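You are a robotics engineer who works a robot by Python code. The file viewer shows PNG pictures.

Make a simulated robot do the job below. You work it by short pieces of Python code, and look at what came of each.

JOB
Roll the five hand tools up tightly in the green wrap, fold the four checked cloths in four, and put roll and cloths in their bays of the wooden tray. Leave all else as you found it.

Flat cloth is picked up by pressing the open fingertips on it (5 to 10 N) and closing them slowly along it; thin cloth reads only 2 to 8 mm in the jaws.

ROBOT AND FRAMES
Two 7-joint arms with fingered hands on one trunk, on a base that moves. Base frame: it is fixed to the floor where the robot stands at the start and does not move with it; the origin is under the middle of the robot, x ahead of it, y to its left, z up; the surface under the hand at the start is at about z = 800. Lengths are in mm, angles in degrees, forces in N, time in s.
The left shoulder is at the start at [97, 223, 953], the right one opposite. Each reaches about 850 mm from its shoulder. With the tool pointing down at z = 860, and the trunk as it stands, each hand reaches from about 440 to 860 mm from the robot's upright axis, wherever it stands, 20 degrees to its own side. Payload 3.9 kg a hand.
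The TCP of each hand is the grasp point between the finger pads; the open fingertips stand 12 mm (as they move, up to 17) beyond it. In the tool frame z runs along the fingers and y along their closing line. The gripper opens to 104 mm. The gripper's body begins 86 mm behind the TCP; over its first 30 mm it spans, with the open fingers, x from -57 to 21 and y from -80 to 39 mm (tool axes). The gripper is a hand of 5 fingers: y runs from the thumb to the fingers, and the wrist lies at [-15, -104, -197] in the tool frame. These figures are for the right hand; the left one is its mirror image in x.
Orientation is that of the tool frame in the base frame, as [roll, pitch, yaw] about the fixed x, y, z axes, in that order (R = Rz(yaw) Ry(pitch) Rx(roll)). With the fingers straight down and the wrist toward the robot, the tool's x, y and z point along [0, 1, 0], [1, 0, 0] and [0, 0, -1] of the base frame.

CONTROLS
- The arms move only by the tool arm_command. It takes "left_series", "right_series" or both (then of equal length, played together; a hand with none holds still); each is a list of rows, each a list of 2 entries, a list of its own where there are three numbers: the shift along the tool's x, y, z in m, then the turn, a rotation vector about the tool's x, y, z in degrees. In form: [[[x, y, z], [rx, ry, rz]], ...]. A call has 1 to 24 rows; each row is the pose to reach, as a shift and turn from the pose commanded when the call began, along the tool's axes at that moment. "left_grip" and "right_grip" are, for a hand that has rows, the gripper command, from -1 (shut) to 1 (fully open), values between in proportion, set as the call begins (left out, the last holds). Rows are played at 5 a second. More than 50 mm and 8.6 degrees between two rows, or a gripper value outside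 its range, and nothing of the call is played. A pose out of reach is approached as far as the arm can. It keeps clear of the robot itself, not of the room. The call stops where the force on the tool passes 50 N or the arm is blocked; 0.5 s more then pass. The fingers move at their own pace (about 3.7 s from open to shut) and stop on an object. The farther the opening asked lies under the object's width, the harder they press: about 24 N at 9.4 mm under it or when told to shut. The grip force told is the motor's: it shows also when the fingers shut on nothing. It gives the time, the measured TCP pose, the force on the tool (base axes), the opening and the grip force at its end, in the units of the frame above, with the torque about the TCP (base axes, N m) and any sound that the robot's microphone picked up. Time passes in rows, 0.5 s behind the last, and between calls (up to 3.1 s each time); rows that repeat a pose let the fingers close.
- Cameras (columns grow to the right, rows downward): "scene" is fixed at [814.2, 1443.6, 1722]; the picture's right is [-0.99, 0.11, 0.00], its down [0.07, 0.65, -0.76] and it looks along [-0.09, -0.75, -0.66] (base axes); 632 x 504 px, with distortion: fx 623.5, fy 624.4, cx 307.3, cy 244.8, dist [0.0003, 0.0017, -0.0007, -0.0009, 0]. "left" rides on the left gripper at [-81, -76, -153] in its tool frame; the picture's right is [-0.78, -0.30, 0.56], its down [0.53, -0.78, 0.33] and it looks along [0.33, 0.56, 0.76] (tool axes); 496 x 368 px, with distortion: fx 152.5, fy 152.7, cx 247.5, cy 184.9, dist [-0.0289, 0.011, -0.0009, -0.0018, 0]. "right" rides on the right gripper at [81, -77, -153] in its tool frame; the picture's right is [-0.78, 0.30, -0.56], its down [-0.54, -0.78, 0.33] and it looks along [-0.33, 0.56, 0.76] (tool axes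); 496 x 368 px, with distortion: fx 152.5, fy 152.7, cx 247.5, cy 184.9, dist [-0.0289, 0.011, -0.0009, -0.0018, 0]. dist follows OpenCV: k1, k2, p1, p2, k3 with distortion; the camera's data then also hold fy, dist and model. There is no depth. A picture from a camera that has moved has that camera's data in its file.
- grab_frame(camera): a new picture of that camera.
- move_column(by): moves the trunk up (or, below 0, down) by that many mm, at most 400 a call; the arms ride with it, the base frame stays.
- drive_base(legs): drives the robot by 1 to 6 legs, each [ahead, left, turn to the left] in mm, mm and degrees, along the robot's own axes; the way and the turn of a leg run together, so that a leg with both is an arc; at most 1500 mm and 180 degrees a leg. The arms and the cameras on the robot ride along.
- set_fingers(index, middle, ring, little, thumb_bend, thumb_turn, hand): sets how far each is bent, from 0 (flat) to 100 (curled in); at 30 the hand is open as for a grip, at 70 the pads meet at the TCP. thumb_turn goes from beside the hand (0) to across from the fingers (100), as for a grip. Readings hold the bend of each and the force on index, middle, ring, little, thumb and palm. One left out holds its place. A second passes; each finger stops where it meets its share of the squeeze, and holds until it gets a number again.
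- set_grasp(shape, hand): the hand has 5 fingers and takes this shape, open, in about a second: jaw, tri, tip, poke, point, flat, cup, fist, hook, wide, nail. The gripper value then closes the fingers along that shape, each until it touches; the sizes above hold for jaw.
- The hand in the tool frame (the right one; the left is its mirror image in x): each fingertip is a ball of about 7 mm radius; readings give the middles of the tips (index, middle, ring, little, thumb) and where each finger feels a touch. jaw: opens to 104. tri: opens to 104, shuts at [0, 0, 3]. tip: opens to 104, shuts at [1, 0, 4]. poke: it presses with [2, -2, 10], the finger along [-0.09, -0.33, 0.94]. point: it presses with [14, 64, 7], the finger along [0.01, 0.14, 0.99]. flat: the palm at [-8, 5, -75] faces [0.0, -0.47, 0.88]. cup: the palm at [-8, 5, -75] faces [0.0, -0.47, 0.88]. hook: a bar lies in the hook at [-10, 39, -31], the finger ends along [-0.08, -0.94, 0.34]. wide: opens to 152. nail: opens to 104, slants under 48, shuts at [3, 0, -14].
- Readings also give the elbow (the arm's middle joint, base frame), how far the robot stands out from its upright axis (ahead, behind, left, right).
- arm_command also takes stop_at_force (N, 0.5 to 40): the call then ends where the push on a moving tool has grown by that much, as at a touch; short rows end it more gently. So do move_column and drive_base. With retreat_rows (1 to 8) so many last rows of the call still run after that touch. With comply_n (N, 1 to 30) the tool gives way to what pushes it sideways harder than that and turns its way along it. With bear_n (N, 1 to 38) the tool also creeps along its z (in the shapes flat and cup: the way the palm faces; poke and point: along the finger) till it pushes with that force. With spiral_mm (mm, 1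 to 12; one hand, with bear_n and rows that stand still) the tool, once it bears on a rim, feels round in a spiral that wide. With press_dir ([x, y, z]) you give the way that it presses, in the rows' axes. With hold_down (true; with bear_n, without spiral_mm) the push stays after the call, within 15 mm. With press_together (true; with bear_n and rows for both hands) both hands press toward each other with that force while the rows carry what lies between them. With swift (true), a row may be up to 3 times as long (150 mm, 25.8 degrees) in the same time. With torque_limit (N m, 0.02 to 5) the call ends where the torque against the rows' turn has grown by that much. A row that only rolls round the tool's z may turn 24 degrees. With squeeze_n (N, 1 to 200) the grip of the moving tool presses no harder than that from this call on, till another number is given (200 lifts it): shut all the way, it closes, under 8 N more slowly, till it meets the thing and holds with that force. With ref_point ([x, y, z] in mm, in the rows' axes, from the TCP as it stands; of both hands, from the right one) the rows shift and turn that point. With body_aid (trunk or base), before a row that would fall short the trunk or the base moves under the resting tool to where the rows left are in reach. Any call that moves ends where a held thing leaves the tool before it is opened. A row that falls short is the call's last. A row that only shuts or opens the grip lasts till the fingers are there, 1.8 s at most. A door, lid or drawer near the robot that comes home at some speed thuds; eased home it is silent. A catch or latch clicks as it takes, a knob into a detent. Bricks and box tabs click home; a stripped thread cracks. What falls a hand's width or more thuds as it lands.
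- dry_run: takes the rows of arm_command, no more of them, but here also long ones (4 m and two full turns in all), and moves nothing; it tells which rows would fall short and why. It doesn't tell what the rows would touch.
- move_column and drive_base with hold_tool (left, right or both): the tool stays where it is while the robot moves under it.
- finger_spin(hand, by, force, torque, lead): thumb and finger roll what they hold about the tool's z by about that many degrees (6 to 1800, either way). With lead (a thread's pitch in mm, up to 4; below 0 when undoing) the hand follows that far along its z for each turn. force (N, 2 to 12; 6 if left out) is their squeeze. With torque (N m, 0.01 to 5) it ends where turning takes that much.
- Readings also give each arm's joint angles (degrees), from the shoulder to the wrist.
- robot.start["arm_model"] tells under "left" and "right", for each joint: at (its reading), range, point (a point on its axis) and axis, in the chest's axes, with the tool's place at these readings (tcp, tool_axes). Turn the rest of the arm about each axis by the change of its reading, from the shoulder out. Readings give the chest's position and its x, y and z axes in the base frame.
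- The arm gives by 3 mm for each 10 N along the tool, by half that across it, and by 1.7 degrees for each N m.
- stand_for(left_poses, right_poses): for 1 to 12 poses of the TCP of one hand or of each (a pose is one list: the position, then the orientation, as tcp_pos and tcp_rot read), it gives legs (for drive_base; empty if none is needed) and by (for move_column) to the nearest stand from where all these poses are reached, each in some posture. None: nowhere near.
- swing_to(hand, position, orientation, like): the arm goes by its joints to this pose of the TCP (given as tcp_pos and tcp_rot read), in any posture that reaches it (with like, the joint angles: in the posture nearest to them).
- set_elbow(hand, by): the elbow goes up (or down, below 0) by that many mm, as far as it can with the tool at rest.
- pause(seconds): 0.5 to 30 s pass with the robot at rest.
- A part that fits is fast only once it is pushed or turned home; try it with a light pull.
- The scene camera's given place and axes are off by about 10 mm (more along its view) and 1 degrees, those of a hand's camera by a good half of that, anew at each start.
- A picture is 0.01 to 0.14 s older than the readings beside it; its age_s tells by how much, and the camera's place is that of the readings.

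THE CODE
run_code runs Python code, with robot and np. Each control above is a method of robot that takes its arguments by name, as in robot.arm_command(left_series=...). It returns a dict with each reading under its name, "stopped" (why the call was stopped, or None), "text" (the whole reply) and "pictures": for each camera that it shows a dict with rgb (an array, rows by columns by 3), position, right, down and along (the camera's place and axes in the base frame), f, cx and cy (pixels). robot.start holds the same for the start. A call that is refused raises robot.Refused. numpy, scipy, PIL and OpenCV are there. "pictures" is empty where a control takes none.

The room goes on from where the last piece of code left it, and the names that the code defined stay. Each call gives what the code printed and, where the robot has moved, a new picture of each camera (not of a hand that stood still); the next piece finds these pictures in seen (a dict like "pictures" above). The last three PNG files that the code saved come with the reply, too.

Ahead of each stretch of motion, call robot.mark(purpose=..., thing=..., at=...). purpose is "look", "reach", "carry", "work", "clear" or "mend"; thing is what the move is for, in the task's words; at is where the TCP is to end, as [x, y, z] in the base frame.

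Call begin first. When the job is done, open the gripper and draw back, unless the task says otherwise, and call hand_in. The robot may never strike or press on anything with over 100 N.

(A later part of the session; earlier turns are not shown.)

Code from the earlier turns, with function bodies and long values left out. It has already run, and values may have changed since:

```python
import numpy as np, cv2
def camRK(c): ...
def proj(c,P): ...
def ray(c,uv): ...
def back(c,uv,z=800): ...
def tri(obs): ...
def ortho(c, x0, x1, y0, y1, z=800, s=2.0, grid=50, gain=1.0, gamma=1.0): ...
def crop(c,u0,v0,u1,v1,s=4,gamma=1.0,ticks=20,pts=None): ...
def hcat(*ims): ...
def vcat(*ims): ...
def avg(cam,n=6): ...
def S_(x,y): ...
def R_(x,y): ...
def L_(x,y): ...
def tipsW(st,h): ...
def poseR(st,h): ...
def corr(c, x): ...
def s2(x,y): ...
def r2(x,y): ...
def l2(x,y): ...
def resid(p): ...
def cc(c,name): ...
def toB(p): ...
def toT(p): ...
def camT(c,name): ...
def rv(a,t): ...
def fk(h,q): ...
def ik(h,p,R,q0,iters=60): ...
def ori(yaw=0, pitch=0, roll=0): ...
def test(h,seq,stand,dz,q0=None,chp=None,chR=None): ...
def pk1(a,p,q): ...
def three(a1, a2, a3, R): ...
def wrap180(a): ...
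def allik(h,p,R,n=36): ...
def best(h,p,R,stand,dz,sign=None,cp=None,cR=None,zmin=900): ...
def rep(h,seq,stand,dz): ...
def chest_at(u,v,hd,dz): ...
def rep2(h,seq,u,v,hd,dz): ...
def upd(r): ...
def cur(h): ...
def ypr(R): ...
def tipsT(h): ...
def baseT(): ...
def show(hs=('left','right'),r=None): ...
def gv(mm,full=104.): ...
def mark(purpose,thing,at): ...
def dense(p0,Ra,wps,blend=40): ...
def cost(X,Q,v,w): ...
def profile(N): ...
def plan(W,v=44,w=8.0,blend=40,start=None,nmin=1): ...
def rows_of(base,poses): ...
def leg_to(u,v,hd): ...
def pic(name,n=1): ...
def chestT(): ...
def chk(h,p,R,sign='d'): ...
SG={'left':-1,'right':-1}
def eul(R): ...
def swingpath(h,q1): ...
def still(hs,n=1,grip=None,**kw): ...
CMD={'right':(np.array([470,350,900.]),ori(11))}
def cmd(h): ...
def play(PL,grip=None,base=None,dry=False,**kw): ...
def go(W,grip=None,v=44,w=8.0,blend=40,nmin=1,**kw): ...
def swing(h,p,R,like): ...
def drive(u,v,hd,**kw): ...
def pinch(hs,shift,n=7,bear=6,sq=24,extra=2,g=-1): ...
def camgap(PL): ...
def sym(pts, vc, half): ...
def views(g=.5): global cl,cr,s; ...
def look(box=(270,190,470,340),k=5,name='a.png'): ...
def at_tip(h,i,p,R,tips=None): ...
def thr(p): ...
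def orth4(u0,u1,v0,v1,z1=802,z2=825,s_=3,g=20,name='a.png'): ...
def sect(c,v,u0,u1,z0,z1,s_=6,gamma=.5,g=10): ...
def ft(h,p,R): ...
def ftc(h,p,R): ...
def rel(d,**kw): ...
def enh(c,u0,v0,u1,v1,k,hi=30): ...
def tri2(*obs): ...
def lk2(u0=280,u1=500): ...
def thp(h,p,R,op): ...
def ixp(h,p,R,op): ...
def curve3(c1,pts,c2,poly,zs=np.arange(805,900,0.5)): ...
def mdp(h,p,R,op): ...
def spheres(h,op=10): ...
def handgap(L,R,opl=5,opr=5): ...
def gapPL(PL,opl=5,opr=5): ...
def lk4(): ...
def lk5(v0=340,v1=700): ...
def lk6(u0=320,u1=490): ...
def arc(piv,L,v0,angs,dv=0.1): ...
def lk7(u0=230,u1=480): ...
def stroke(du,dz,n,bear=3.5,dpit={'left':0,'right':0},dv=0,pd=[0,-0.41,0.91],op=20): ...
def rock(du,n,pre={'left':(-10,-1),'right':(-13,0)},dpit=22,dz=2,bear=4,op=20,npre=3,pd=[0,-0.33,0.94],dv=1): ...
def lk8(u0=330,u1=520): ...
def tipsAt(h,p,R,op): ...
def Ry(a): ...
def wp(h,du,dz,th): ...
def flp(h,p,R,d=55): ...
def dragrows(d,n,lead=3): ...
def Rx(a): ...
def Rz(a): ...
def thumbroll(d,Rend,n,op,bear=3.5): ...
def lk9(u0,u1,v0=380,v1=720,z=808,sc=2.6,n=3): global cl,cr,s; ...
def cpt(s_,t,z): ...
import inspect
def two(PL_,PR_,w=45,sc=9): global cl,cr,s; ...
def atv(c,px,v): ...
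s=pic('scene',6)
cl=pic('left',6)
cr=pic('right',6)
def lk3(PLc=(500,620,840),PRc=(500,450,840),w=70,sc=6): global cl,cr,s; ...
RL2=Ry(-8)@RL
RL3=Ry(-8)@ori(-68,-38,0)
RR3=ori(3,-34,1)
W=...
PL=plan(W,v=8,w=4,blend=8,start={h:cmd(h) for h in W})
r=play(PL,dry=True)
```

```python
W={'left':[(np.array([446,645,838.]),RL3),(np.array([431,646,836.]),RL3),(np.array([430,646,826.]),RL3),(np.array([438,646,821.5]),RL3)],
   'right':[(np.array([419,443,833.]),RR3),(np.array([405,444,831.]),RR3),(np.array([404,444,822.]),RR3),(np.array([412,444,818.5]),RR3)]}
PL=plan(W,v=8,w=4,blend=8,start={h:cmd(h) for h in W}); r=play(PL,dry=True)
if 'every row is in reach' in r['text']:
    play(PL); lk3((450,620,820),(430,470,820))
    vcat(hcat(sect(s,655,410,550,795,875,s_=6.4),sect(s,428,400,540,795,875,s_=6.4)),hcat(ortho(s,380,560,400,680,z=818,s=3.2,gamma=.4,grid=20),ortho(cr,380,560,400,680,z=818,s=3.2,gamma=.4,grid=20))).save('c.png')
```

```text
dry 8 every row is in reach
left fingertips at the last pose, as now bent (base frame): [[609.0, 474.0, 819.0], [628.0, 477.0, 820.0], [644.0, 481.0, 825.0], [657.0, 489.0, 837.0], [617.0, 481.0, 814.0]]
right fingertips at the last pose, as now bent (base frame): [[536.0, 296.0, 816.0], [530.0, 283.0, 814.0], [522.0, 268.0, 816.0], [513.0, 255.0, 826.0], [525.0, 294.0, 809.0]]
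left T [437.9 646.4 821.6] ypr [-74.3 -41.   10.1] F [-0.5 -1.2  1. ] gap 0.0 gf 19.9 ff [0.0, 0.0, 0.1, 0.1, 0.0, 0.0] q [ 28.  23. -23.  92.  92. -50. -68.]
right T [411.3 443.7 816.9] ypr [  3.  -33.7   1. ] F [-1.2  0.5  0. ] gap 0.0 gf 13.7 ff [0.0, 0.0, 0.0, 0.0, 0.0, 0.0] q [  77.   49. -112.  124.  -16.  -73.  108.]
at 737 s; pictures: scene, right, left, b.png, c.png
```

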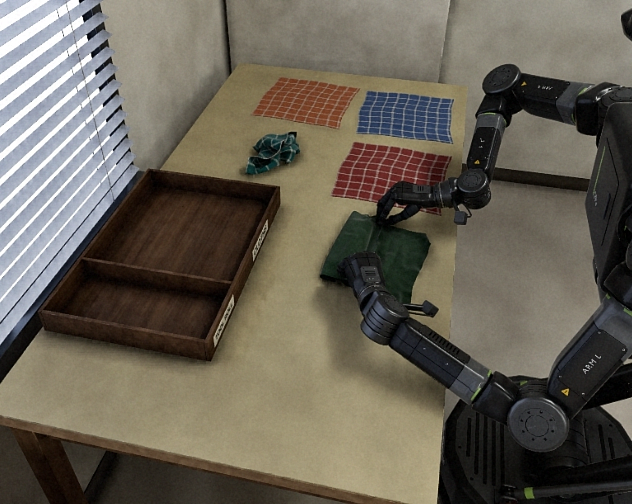

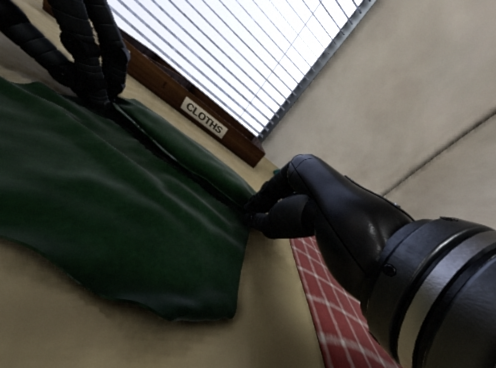

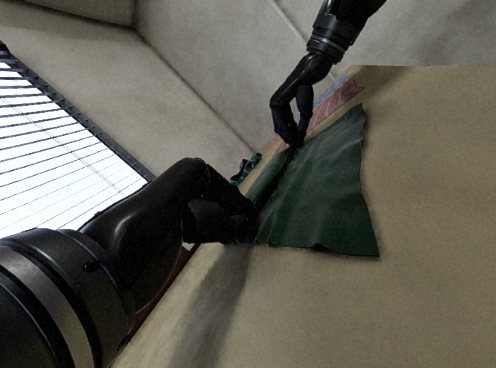

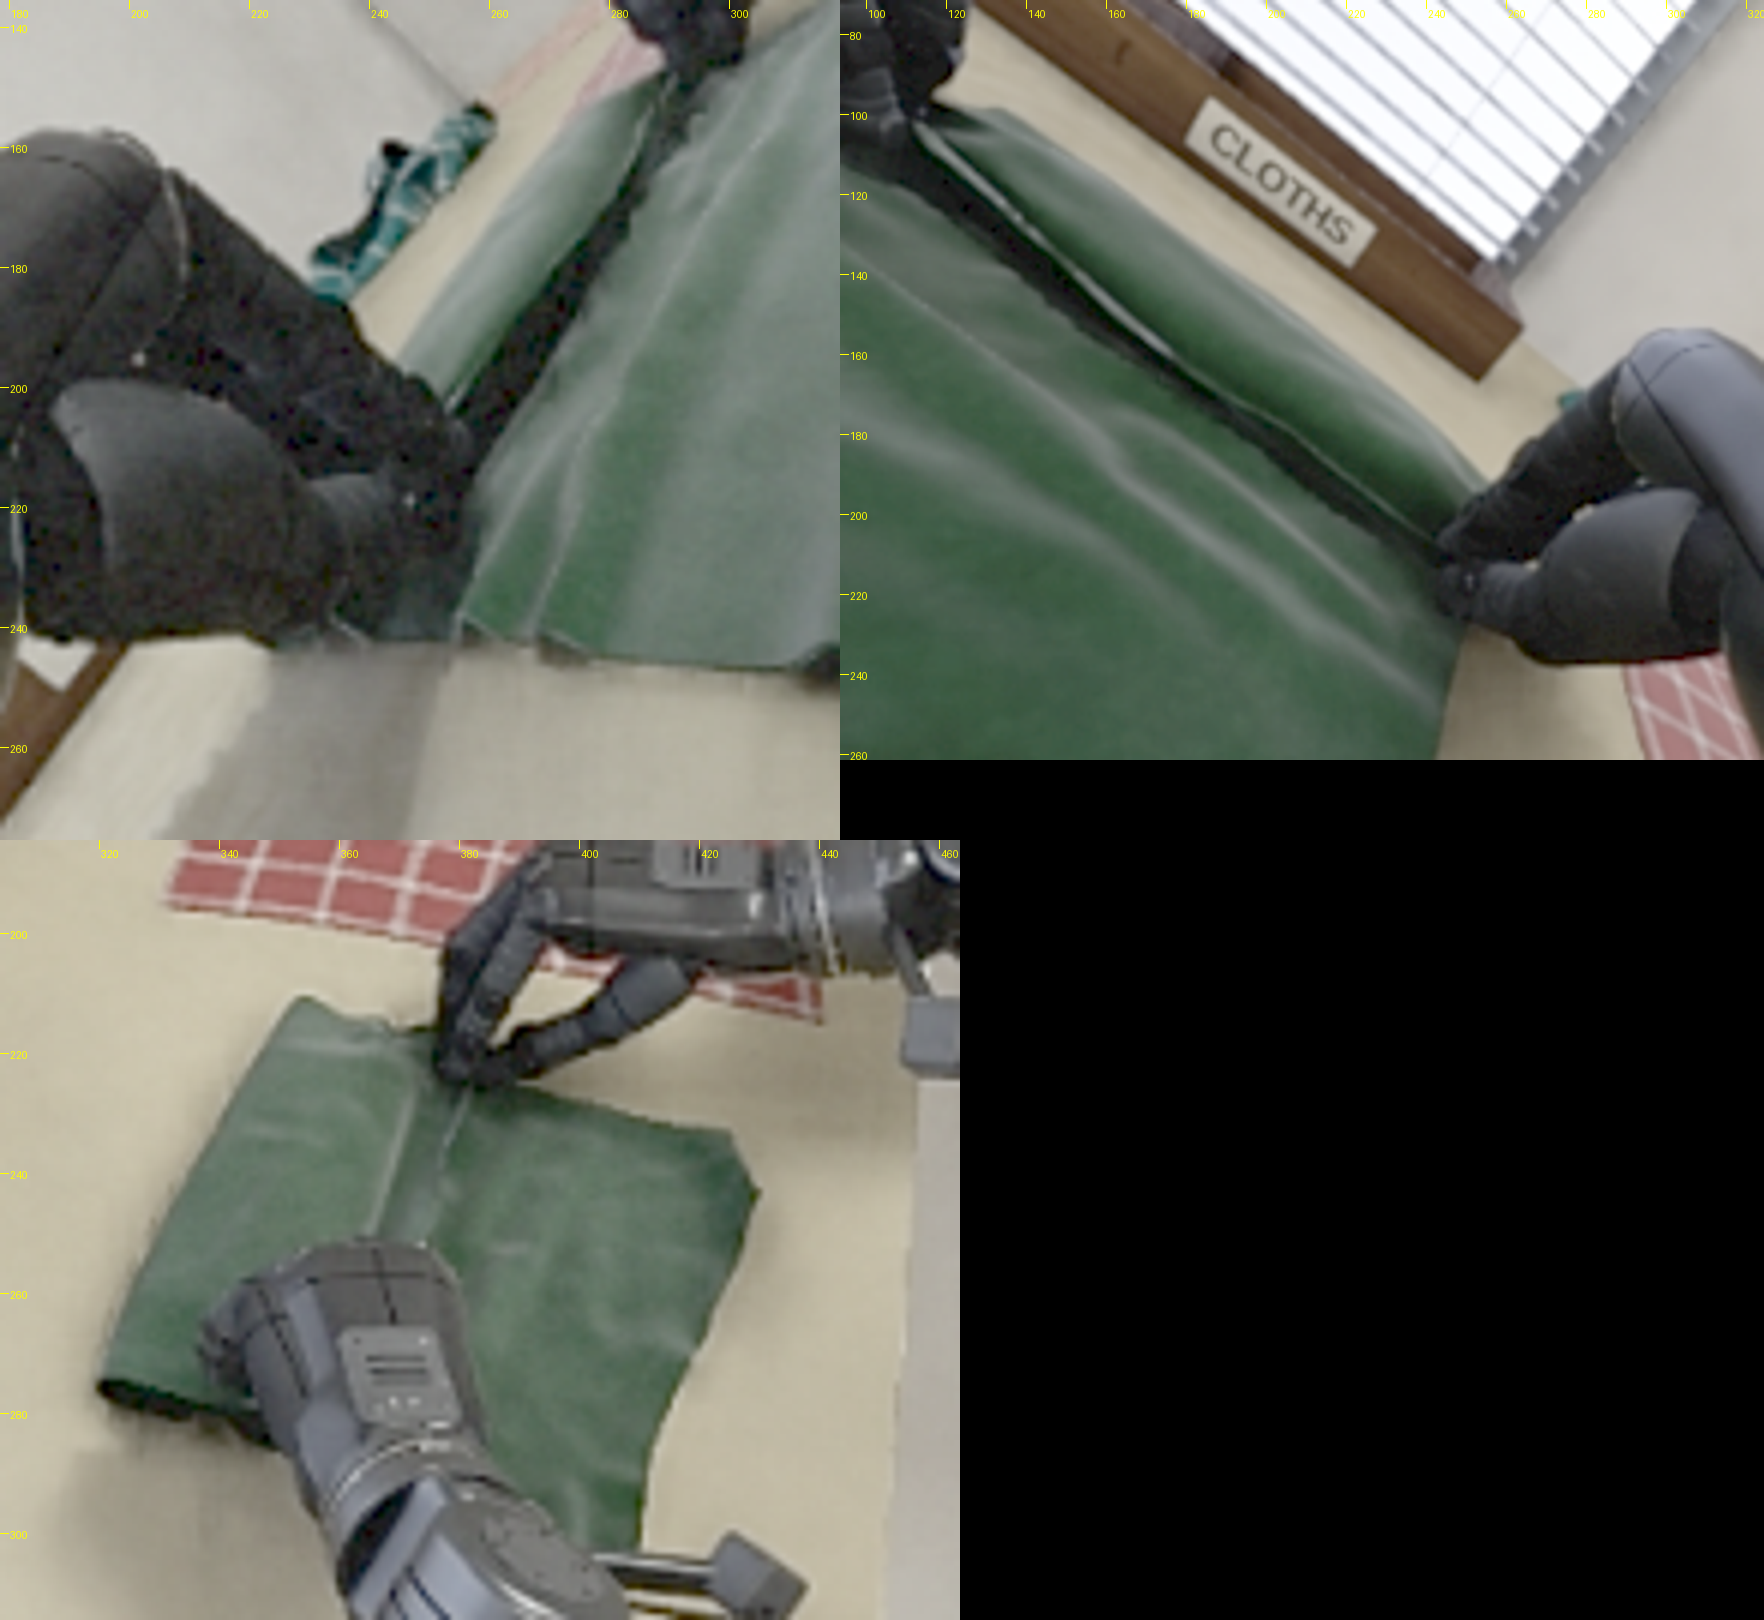

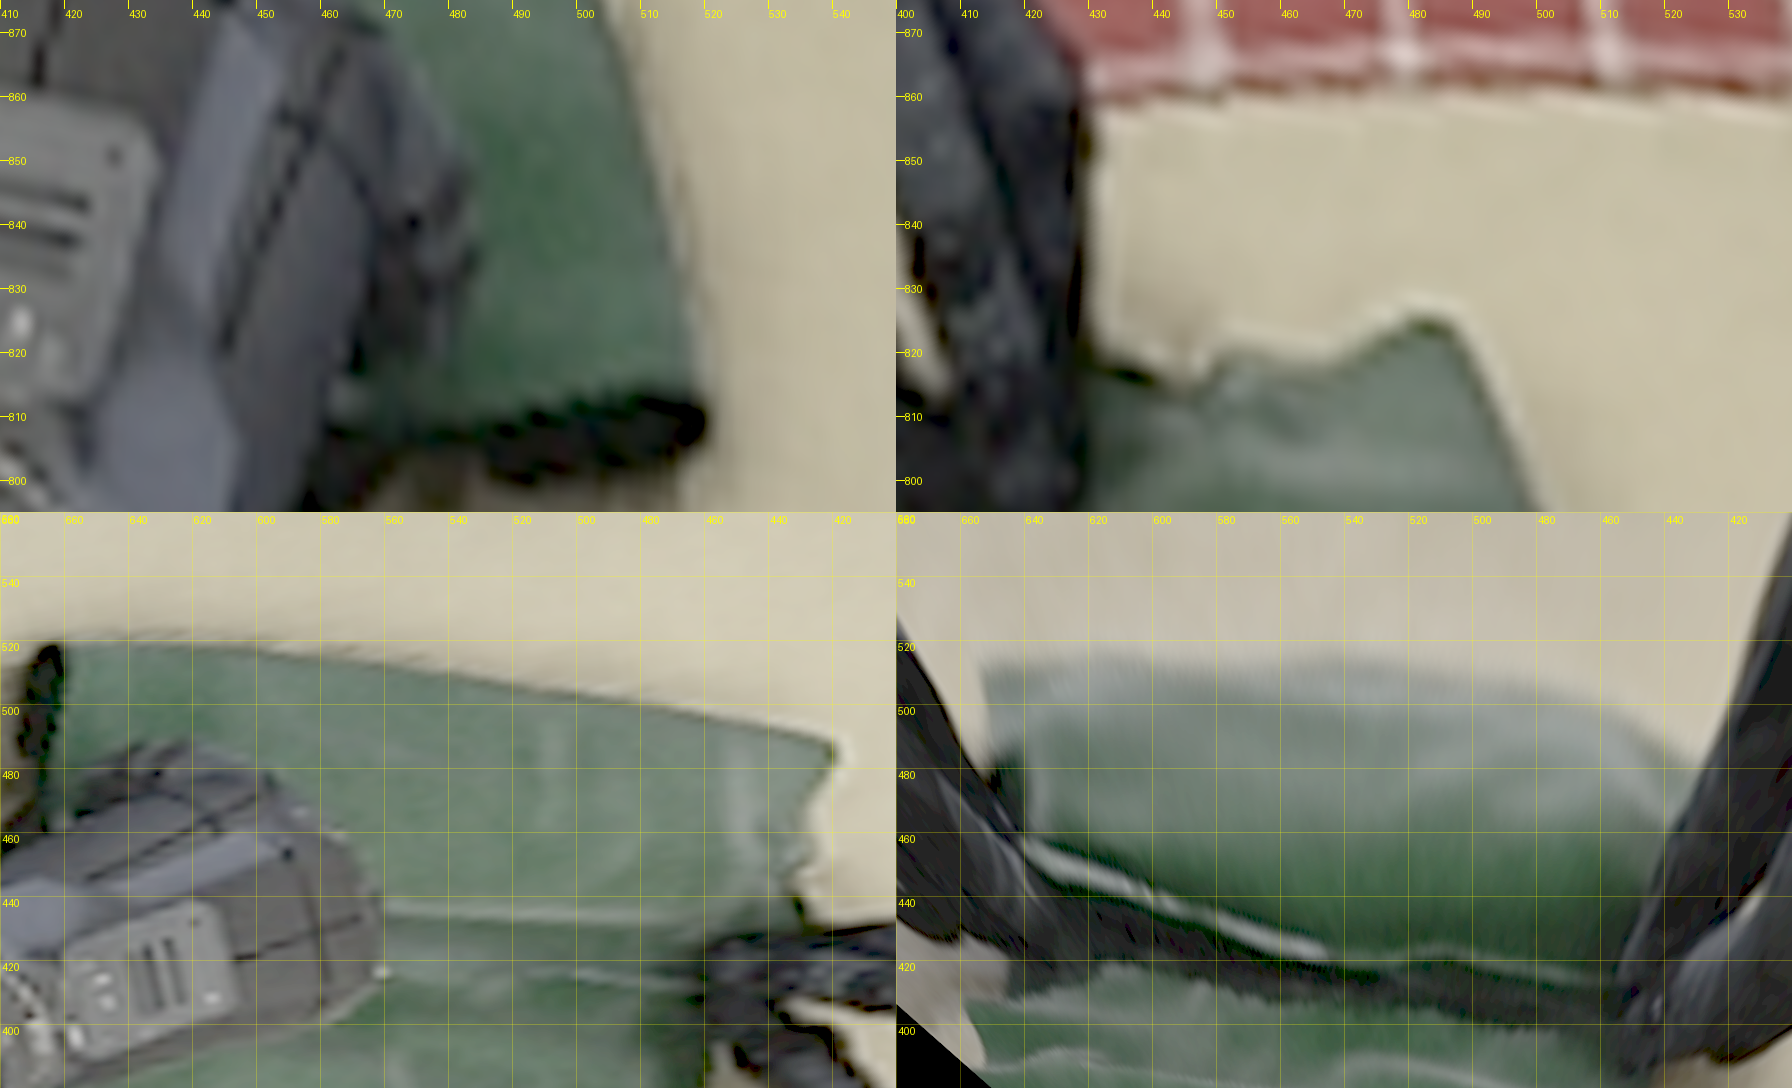

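```python
mark('clear','let go of the far flap',[400,700,860])
pl,Rl=cmd('left'); pr,Rr=cmd('right')
n=3
PL={'left':[(pl+Rl[:,1]*7*(i+1)/n,Rl) for i in range(n)],'right':[(pr+Rr[:,1]*8*(i+1)/n,Rr) for i in range(n)]}
play(PL,grip={'left':gv(15),'right':gv(17)})
pl,Rl=cmd('left'); pr,Rr=cmd('right')
W={'left':[(pl+[0,34,2],Rl),(pl+[-6,50,30],Rl)],'right':[(pr+[-22,-14,3],Rr),(pr+[-34,-26,32],Rr)]}
go(W,v=18,blend=10)
lk3((450,620,820),(430,470,820))
vcat(hcat(sect(s,655,410,550,795,875,s_=6.4),sect(cl,655,410,550,795,875,s_=6.4,gamma=.33)),hcat(ortho(s,240,560,400,720,z=812,s=2.8,gamma=.4,grid=20),ortho(cr,240,560,400,720,z=812,s=2.8,gamma=.4,grid=20))).save('c.png')
```

```text
left T [439.8 640.9 826.1] ypr [-74.2 -41.   10.1] F [-0.4 -0.   0.8] gap 13.6 gf 0.1 ff [0.0, 0.1, 0.0, 0.1, 0.0, 0.0] q [ 29.  23. -23.  92.  91. -50. -67.]
right T [418.2 443.6 820.7] ypr [  2.9 -33.7   0.8] F [-1.5 -0.3  0.9] gap 19.2 gf 3.8 ff [0.0, 0.0, 0.0, 0.0, 0.0, 0.0] q [  78.   49. -111.  123.  -15.  -72.  107.]
STOPPED: stopped in row 3 (right hand): the held thing left the tool; the commanded pose is now the measured one
left T [438.3 673.7 831.4] ypr [-74.4 -41.   10.2] F [-0.3  0.1  0.5] gap 15.7 gf 0.0 ff [0.1, 0.0, 0.0, 0.1, 0.0, 0.0] q [ 28.  26. -20.  92.  95. -53. -69.]
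right T [395.3 428.7 829.1] ypr [  3.  -33.7   1. ] F [-1.3 -0.3 -1.2] gap 17.8 gf 0.0 ff [0.0, 0.0, 0.0, 0.0, 0.1, 0.1] q [  77.   53. -111.  128.  -17.  -73.  107.]
at 739 s; pictures: scene, right, left, b.png, c.png
```

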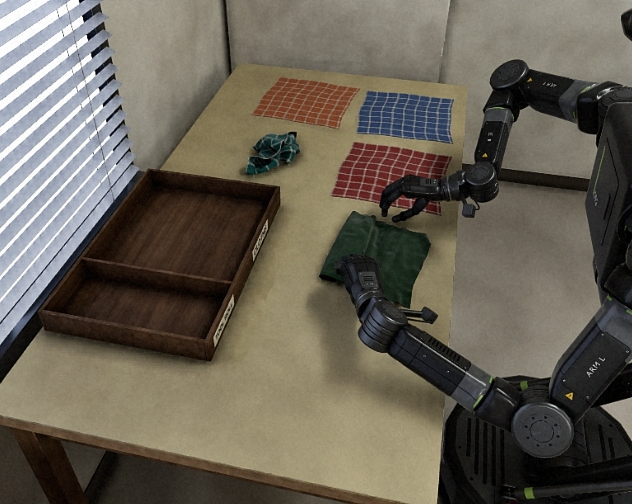

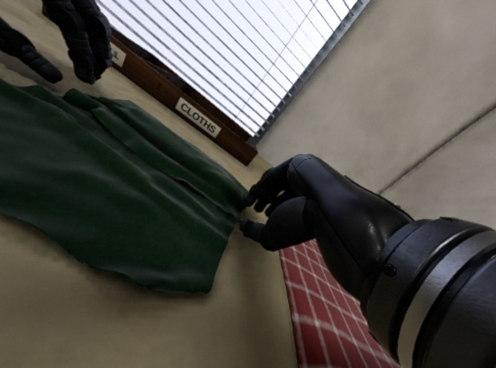

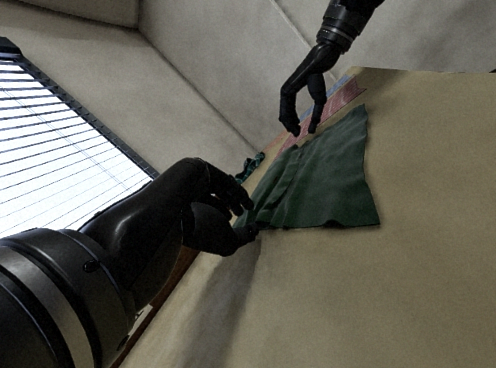

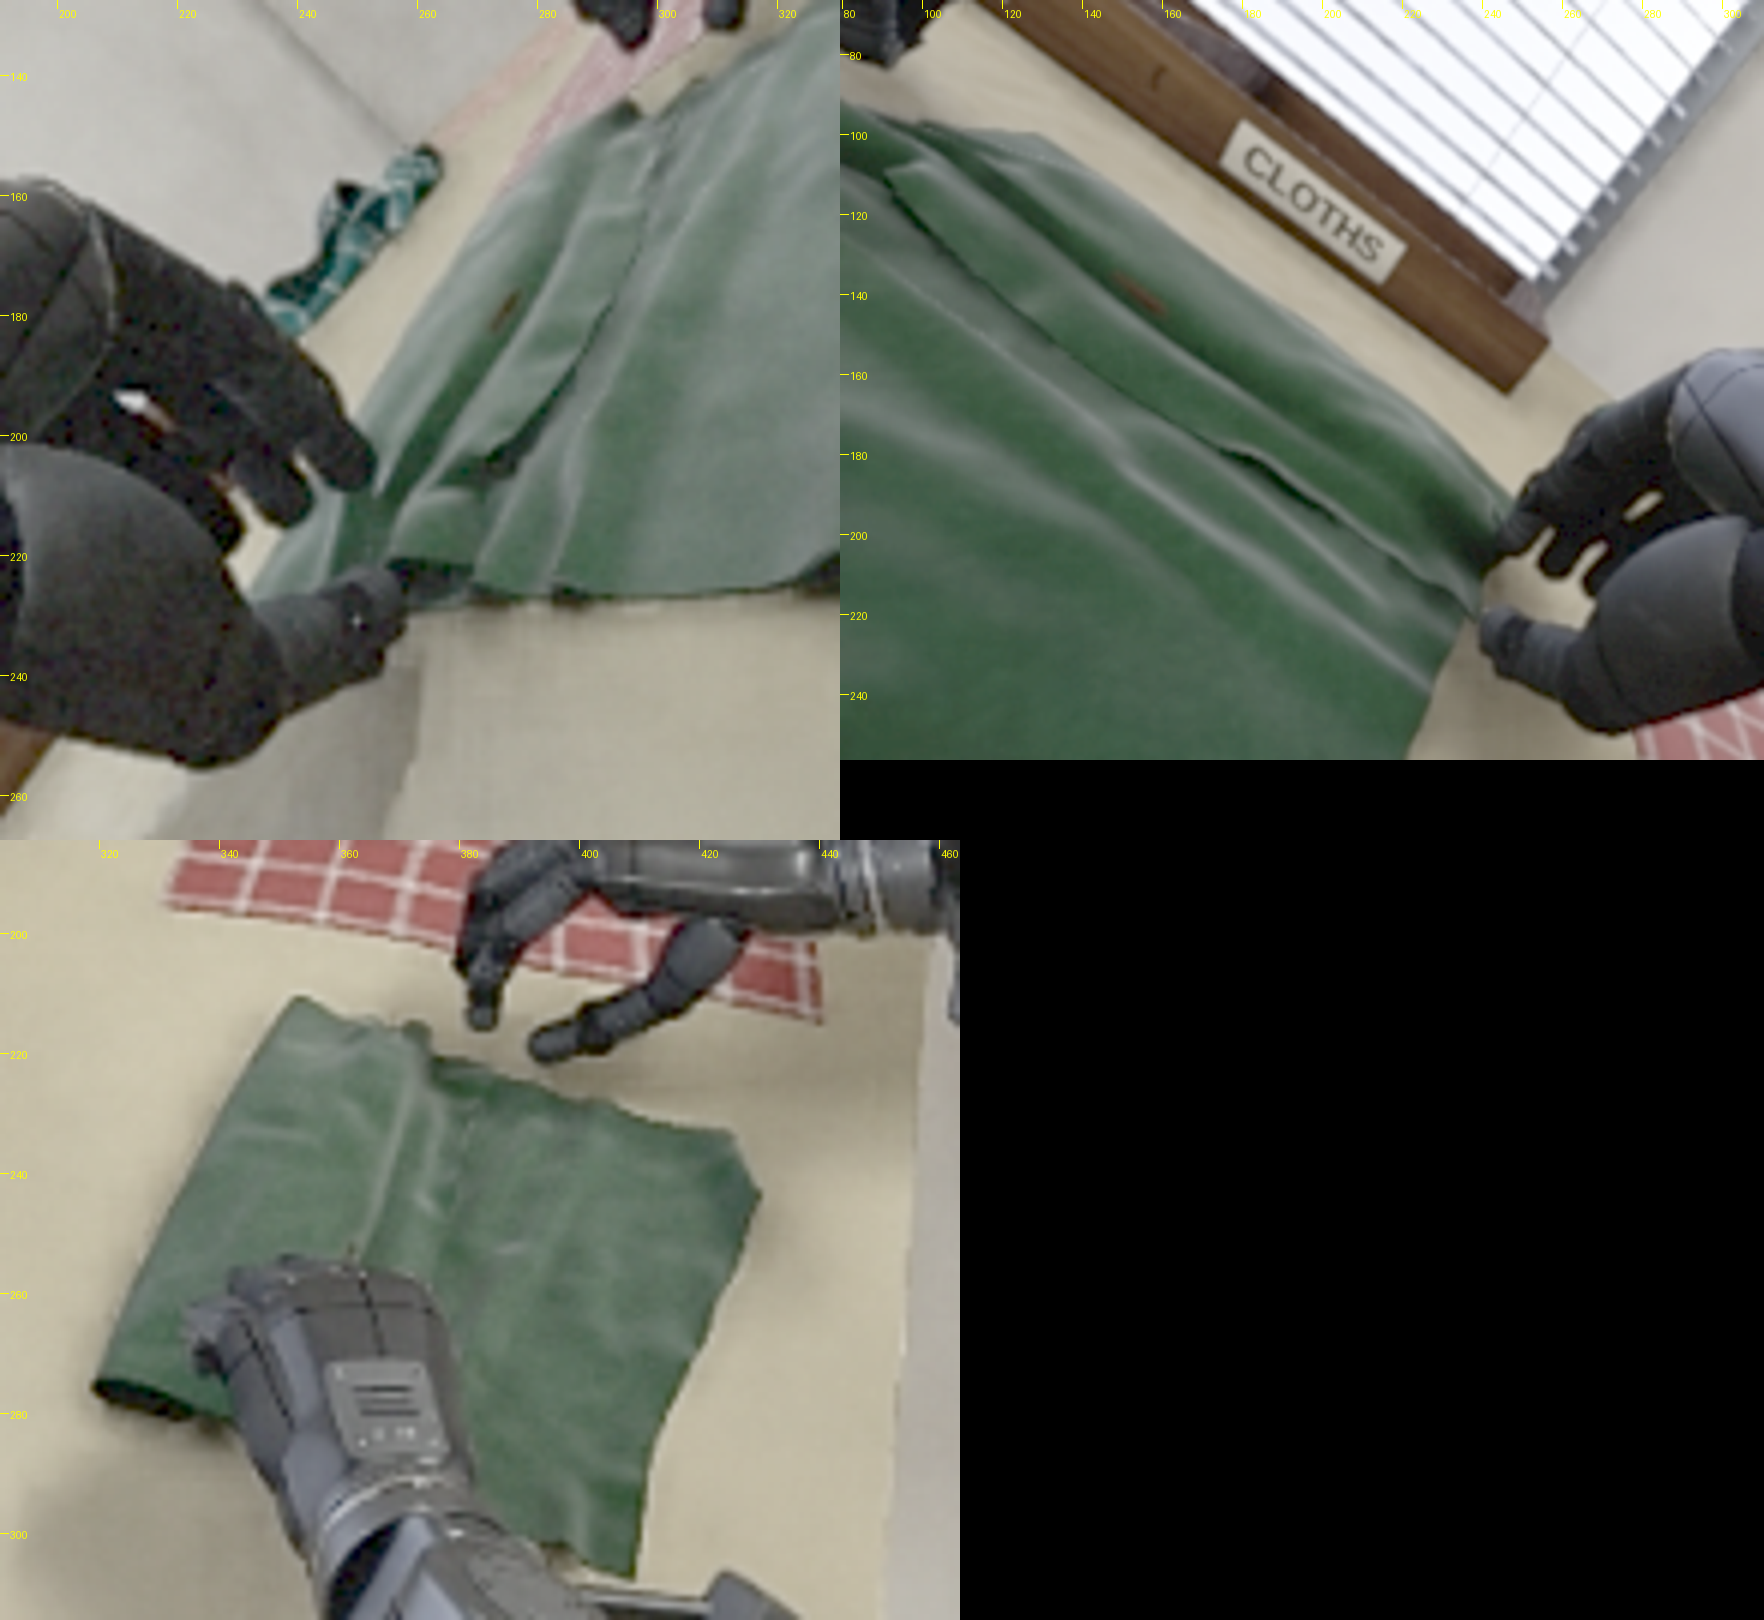

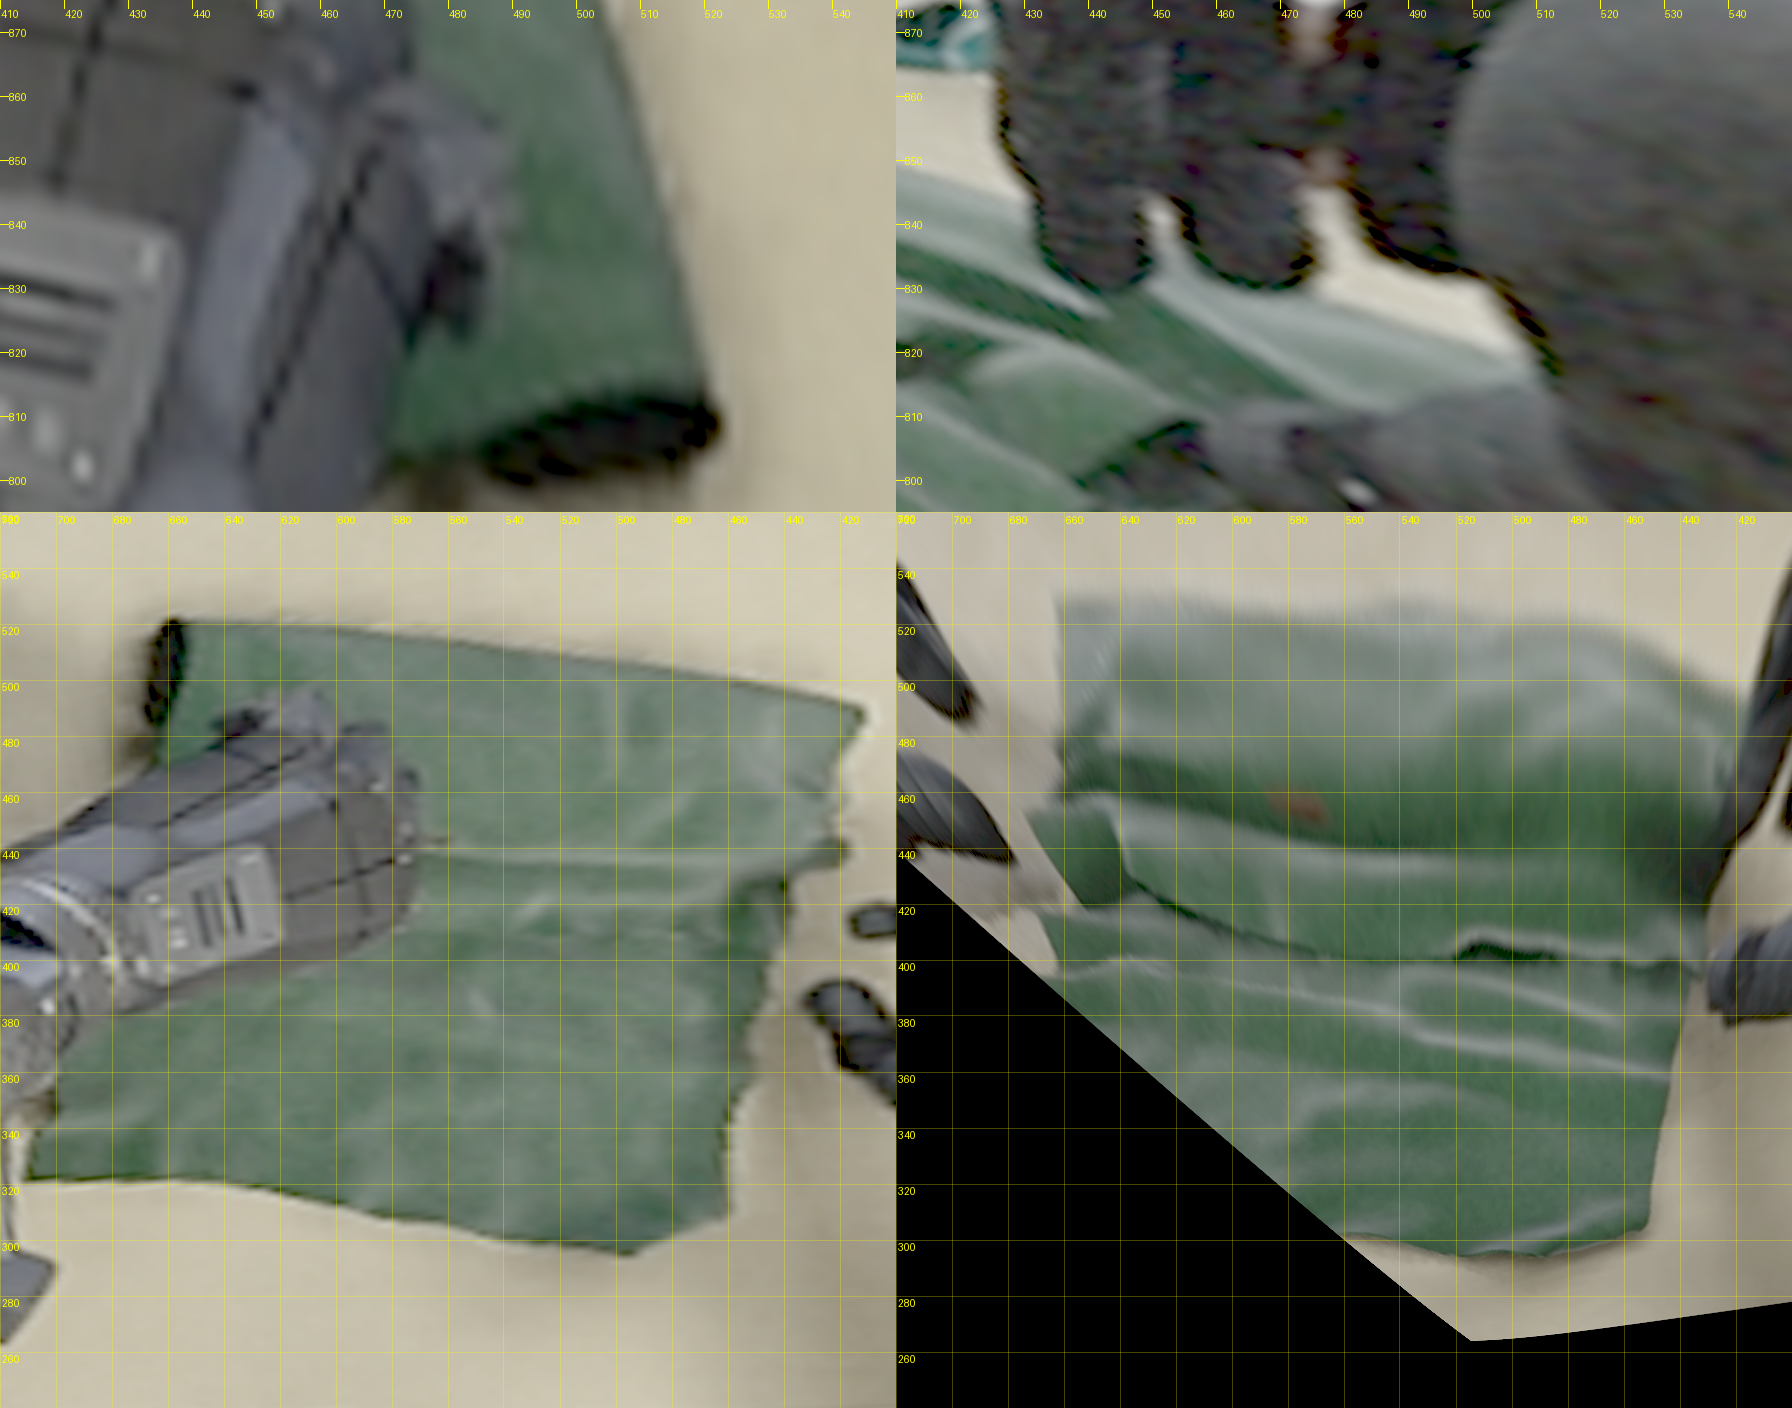

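```python
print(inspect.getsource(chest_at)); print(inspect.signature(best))
def chkb(h,p,R,b,col=0):
    cp,cR=chest_at(*b) 
    r=best(h,np.array(p,float),R,None,None,SG[h],cp,cR)
    return None if r is None else (int(r[1]),r[0].round().astype(int).tolist())
for bu in (-170,-200,-230):
    b=(bu,570,0)
    print(bu)
    for nm,u,z,y,pit in (('drag',250,815,12,-30),('edge',222,806,15,-55),('edge',222,806,25,-55),('top',350,950,10,-10),('end',470,815,10,25),('end',470,815,10,10)):
        print('  ',nm,y,pit,chkb('left',(u,670,z),ori(-y,pit,0),b),chkb('right',(u,470,z),ori(y,pit,0),b))
```

```text
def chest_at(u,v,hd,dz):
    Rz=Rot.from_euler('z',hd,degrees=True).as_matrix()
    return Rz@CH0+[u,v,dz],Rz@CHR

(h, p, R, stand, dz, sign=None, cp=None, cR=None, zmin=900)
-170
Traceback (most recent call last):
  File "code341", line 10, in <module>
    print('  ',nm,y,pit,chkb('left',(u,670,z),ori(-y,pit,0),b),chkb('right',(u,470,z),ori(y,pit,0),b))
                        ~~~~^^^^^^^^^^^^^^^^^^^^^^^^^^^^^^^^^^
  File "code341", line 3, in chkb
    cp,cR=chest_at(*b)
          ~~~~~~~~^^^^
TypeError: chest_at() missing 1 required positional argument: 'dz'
at 739 s; pictures: none, as the robot has not moved
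```

```python
print(chestT()[0],chest_at(-89,599,0,0)[0])
DZ=chestT()[0][2]-chest_at(-89,599,0,0)[0][2]
def chkb(h,p,R,b):
    cp,cR=chest_at(*b,DZ) 
    r=best(h,np.array(p,float),R,None,None,SG[h],cp,cR)
    return None if r is None else (int(r[1]),r[0].round().astype(int).tolist())
for bu in (-170,-200,-230):
    b=(bu,570,0)
    print(bu)
    for nm,u,z,y,pit in (('drag',250,815,12,-30),('edge',222,806,15,-55),('edge',222,806,25,-55),('top',350,950,10,-10),('end',470,815,10,25),('end',470,815,10,10)):
        print('  ',nm,y,pit,chkb('left',(u,670,z),ori(-y,pit,0),b),chkb('right',(u,470,z),ori(y,pit,0),b))
```

```text
[ -91.9  599.3 1121.5] [ -90.3  600.8 1117.3]
-170
   drag 12 -30 (9, [22, 41, -56, 134, -19, -67, 62]) (9, [89, 38, -130, 134, -15, -84, 116])
   edge 15 -55 (18, [-15, 28, -32, 126, -77, -26, 87]) (18, [61, 43, -124, 126, -61, -90, 114])
   edge 25 -55 (19, [-18, 27, -22, 125, -70, -7, 83]) (19, [58, 52, -118, 125, -69, -71, 118])
   top 10 -10 (26, [76, 38, -65, 118, 40, -85, 60]) (26, [114, 39, -111, 118, 51, -62, 83])
   end 10 25 (30, [89, 8, -94, 37, 86, -71, 21]) (30, [88, 8, -91, 37, 83, -72, 21])
   end 10 10 (43, [88, 21, -95, 64, 70, -59, 40]) (43, [84, 21, -88, 64, 65, -62, 39])
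-200
   drag 12 -30 (14, [24, 40, -53, 130, -15, -64, 60]) (14, [87, 41, -124, 130, -13, -78, 112])
   edge 15 -55 (21, [-9, 28, -33, 123, -71, -26, 84]) (21, [59, 45, -116, 123, -60, -82, 114])
   edge 25 -55 (22, [-11, 27, -23, 122, -57, -8, 74]) (22, [66, 50, -122, 122, -65, -72, 123])
   top 10 -10 (33, [84, 39, -75, 111, 44, -77, 61]) (33, [111, 38, -108, 111, 52, -60, 78])
   end 10 25 None None
   end 10 10 (38, [86, 15, -90, 52, 70, -59, 31]) (38, [88, 15, -95, 52, 74, -57, 32])
-230
   drag 12 -30 (19, [27, 38, -52, 125, -12, -62, 58]) (19, [85, 42, -118, 125, -11, -72, 108])
   edge 15 -55 (24, [-3, 28, -33, 119, -66, -26, 82]) (24, [66, 43, -120, 119, -55, -82, 118])
   edge 25 -55 (26, [-5, 27, -25, 118, -49, -8, 68]) (26, [62, 50, -114, 118, -64, -65, 123])
   top 10 -10 (40, [92, 37, -84, 104, 48, -69, 62]) (39, [109, 36, -106, 104, 53, -58, 73])
   end 10 25 None None
   end 10 10 (30, [87, 8, -92, 35, 79, -56, 21]) (30, [87, 8, -90, 35, 77, -57, 21])
at 739 s; pictures: none, as the robot has not moved
```

```python
RdL=ori(-20,-30,0); RdR=ori(20,-30,0)
off=np.array([111,29,0.])
pL,_=thp('left',(345,677,850),RdL,16); pR,_=thp('right',(326,478,858),RdR,16)
print(handgap((pL,RdL),(pR,RdR),16,16))
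CMD.clear()
pl,Rl=cur('left'); pr,Rr=cur('right')
W={'left':[(pl+[0,18,34],ori(-62,-22,5)),(pL+off+[0,6,14],ori(-38,-16,0)),(pL+off,RdL)],'right':[(pr+[0,10,34],ori(8,-32,0)),(pR+off,RdR)]}
PL=plan(W,start={h:cmd(h) for h in W}); print(gapPL(PL,16,16)); r=play(PL,dry=True)
if 'every row is in reach' in r['text']:
    mark('reach','draw the near edge of the wrap to the table rim',pL)
    play(PL); drive(-200,570,0)
    lk9(220,560,v0=400,v1=740,z=804,sc=2.4)
```

```text
(np.float64(94.5), 34, 34)
(np.float64(94.5), 34, 34)
dry 10 every row is in reach
left fingertips at the last pose, as now bent (base frame): [[670.0, 509.0, 864.0], [681.0, 522.0, 864.0], [690.0, 537.0, 867.0], [695.0, 551.0, 879.0], [652.0, 530.0, 849.0]]
right fingertips at the last pose, as now bent (base frame): [[600.0, 354.0, 872.0], [601.0, 337.0, 873.0], [600.0, 320.0, 876.0], [596.0, 306.0, 888.0], [573.0, 347.0, 858.0]]
left T [467.7 702.2 860.3] ypr [-19.9 -30.   -0.1] F [ 0.1 -0.3  0.6] gap 15.7 gf 0.0 ff [0.0, 0.0, 0.1, 0.0, 0.0, 0.0] q [ 26.  22. -26. 114.  14. -56.  19.]
right T [449.4 511.1 868.7] ypr [ 19.8 -30.    0.1] F [-1.  -0.6 -1. ] gap 18.5 gf 0.1 ff [0.0, 0.1, 0.0, 0.1, 0.1, 0.0] q [  89.   45. -109.  118.    0.  -53.   96.]
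left T [356.7 672.6 860. ] ypr [-19.9 -30.    0. ] F [ 0.2 -0.2  0.3] gap 15.7 gf 0.0 ff [0.2, 0.0, 0.0, 0.0, 0.0, 0.0] q [ 26.  22. -26. 114.  14. -56.  19.]
right T [338.3 481.  868.6] ypr [ 19.7 -30.    0.1] F [-1.3 -0.6 -1.4] gap 18.5 gf 0.0 ff [0.1, 0.1, 0.0, 0.0, 0.0, 0.1] q [  89.   45. -109.  118.    0.  -53.   96.]
base [-197.6  566.9    0.2]
at 743 s; pictures: scene, right, left, a.png
```

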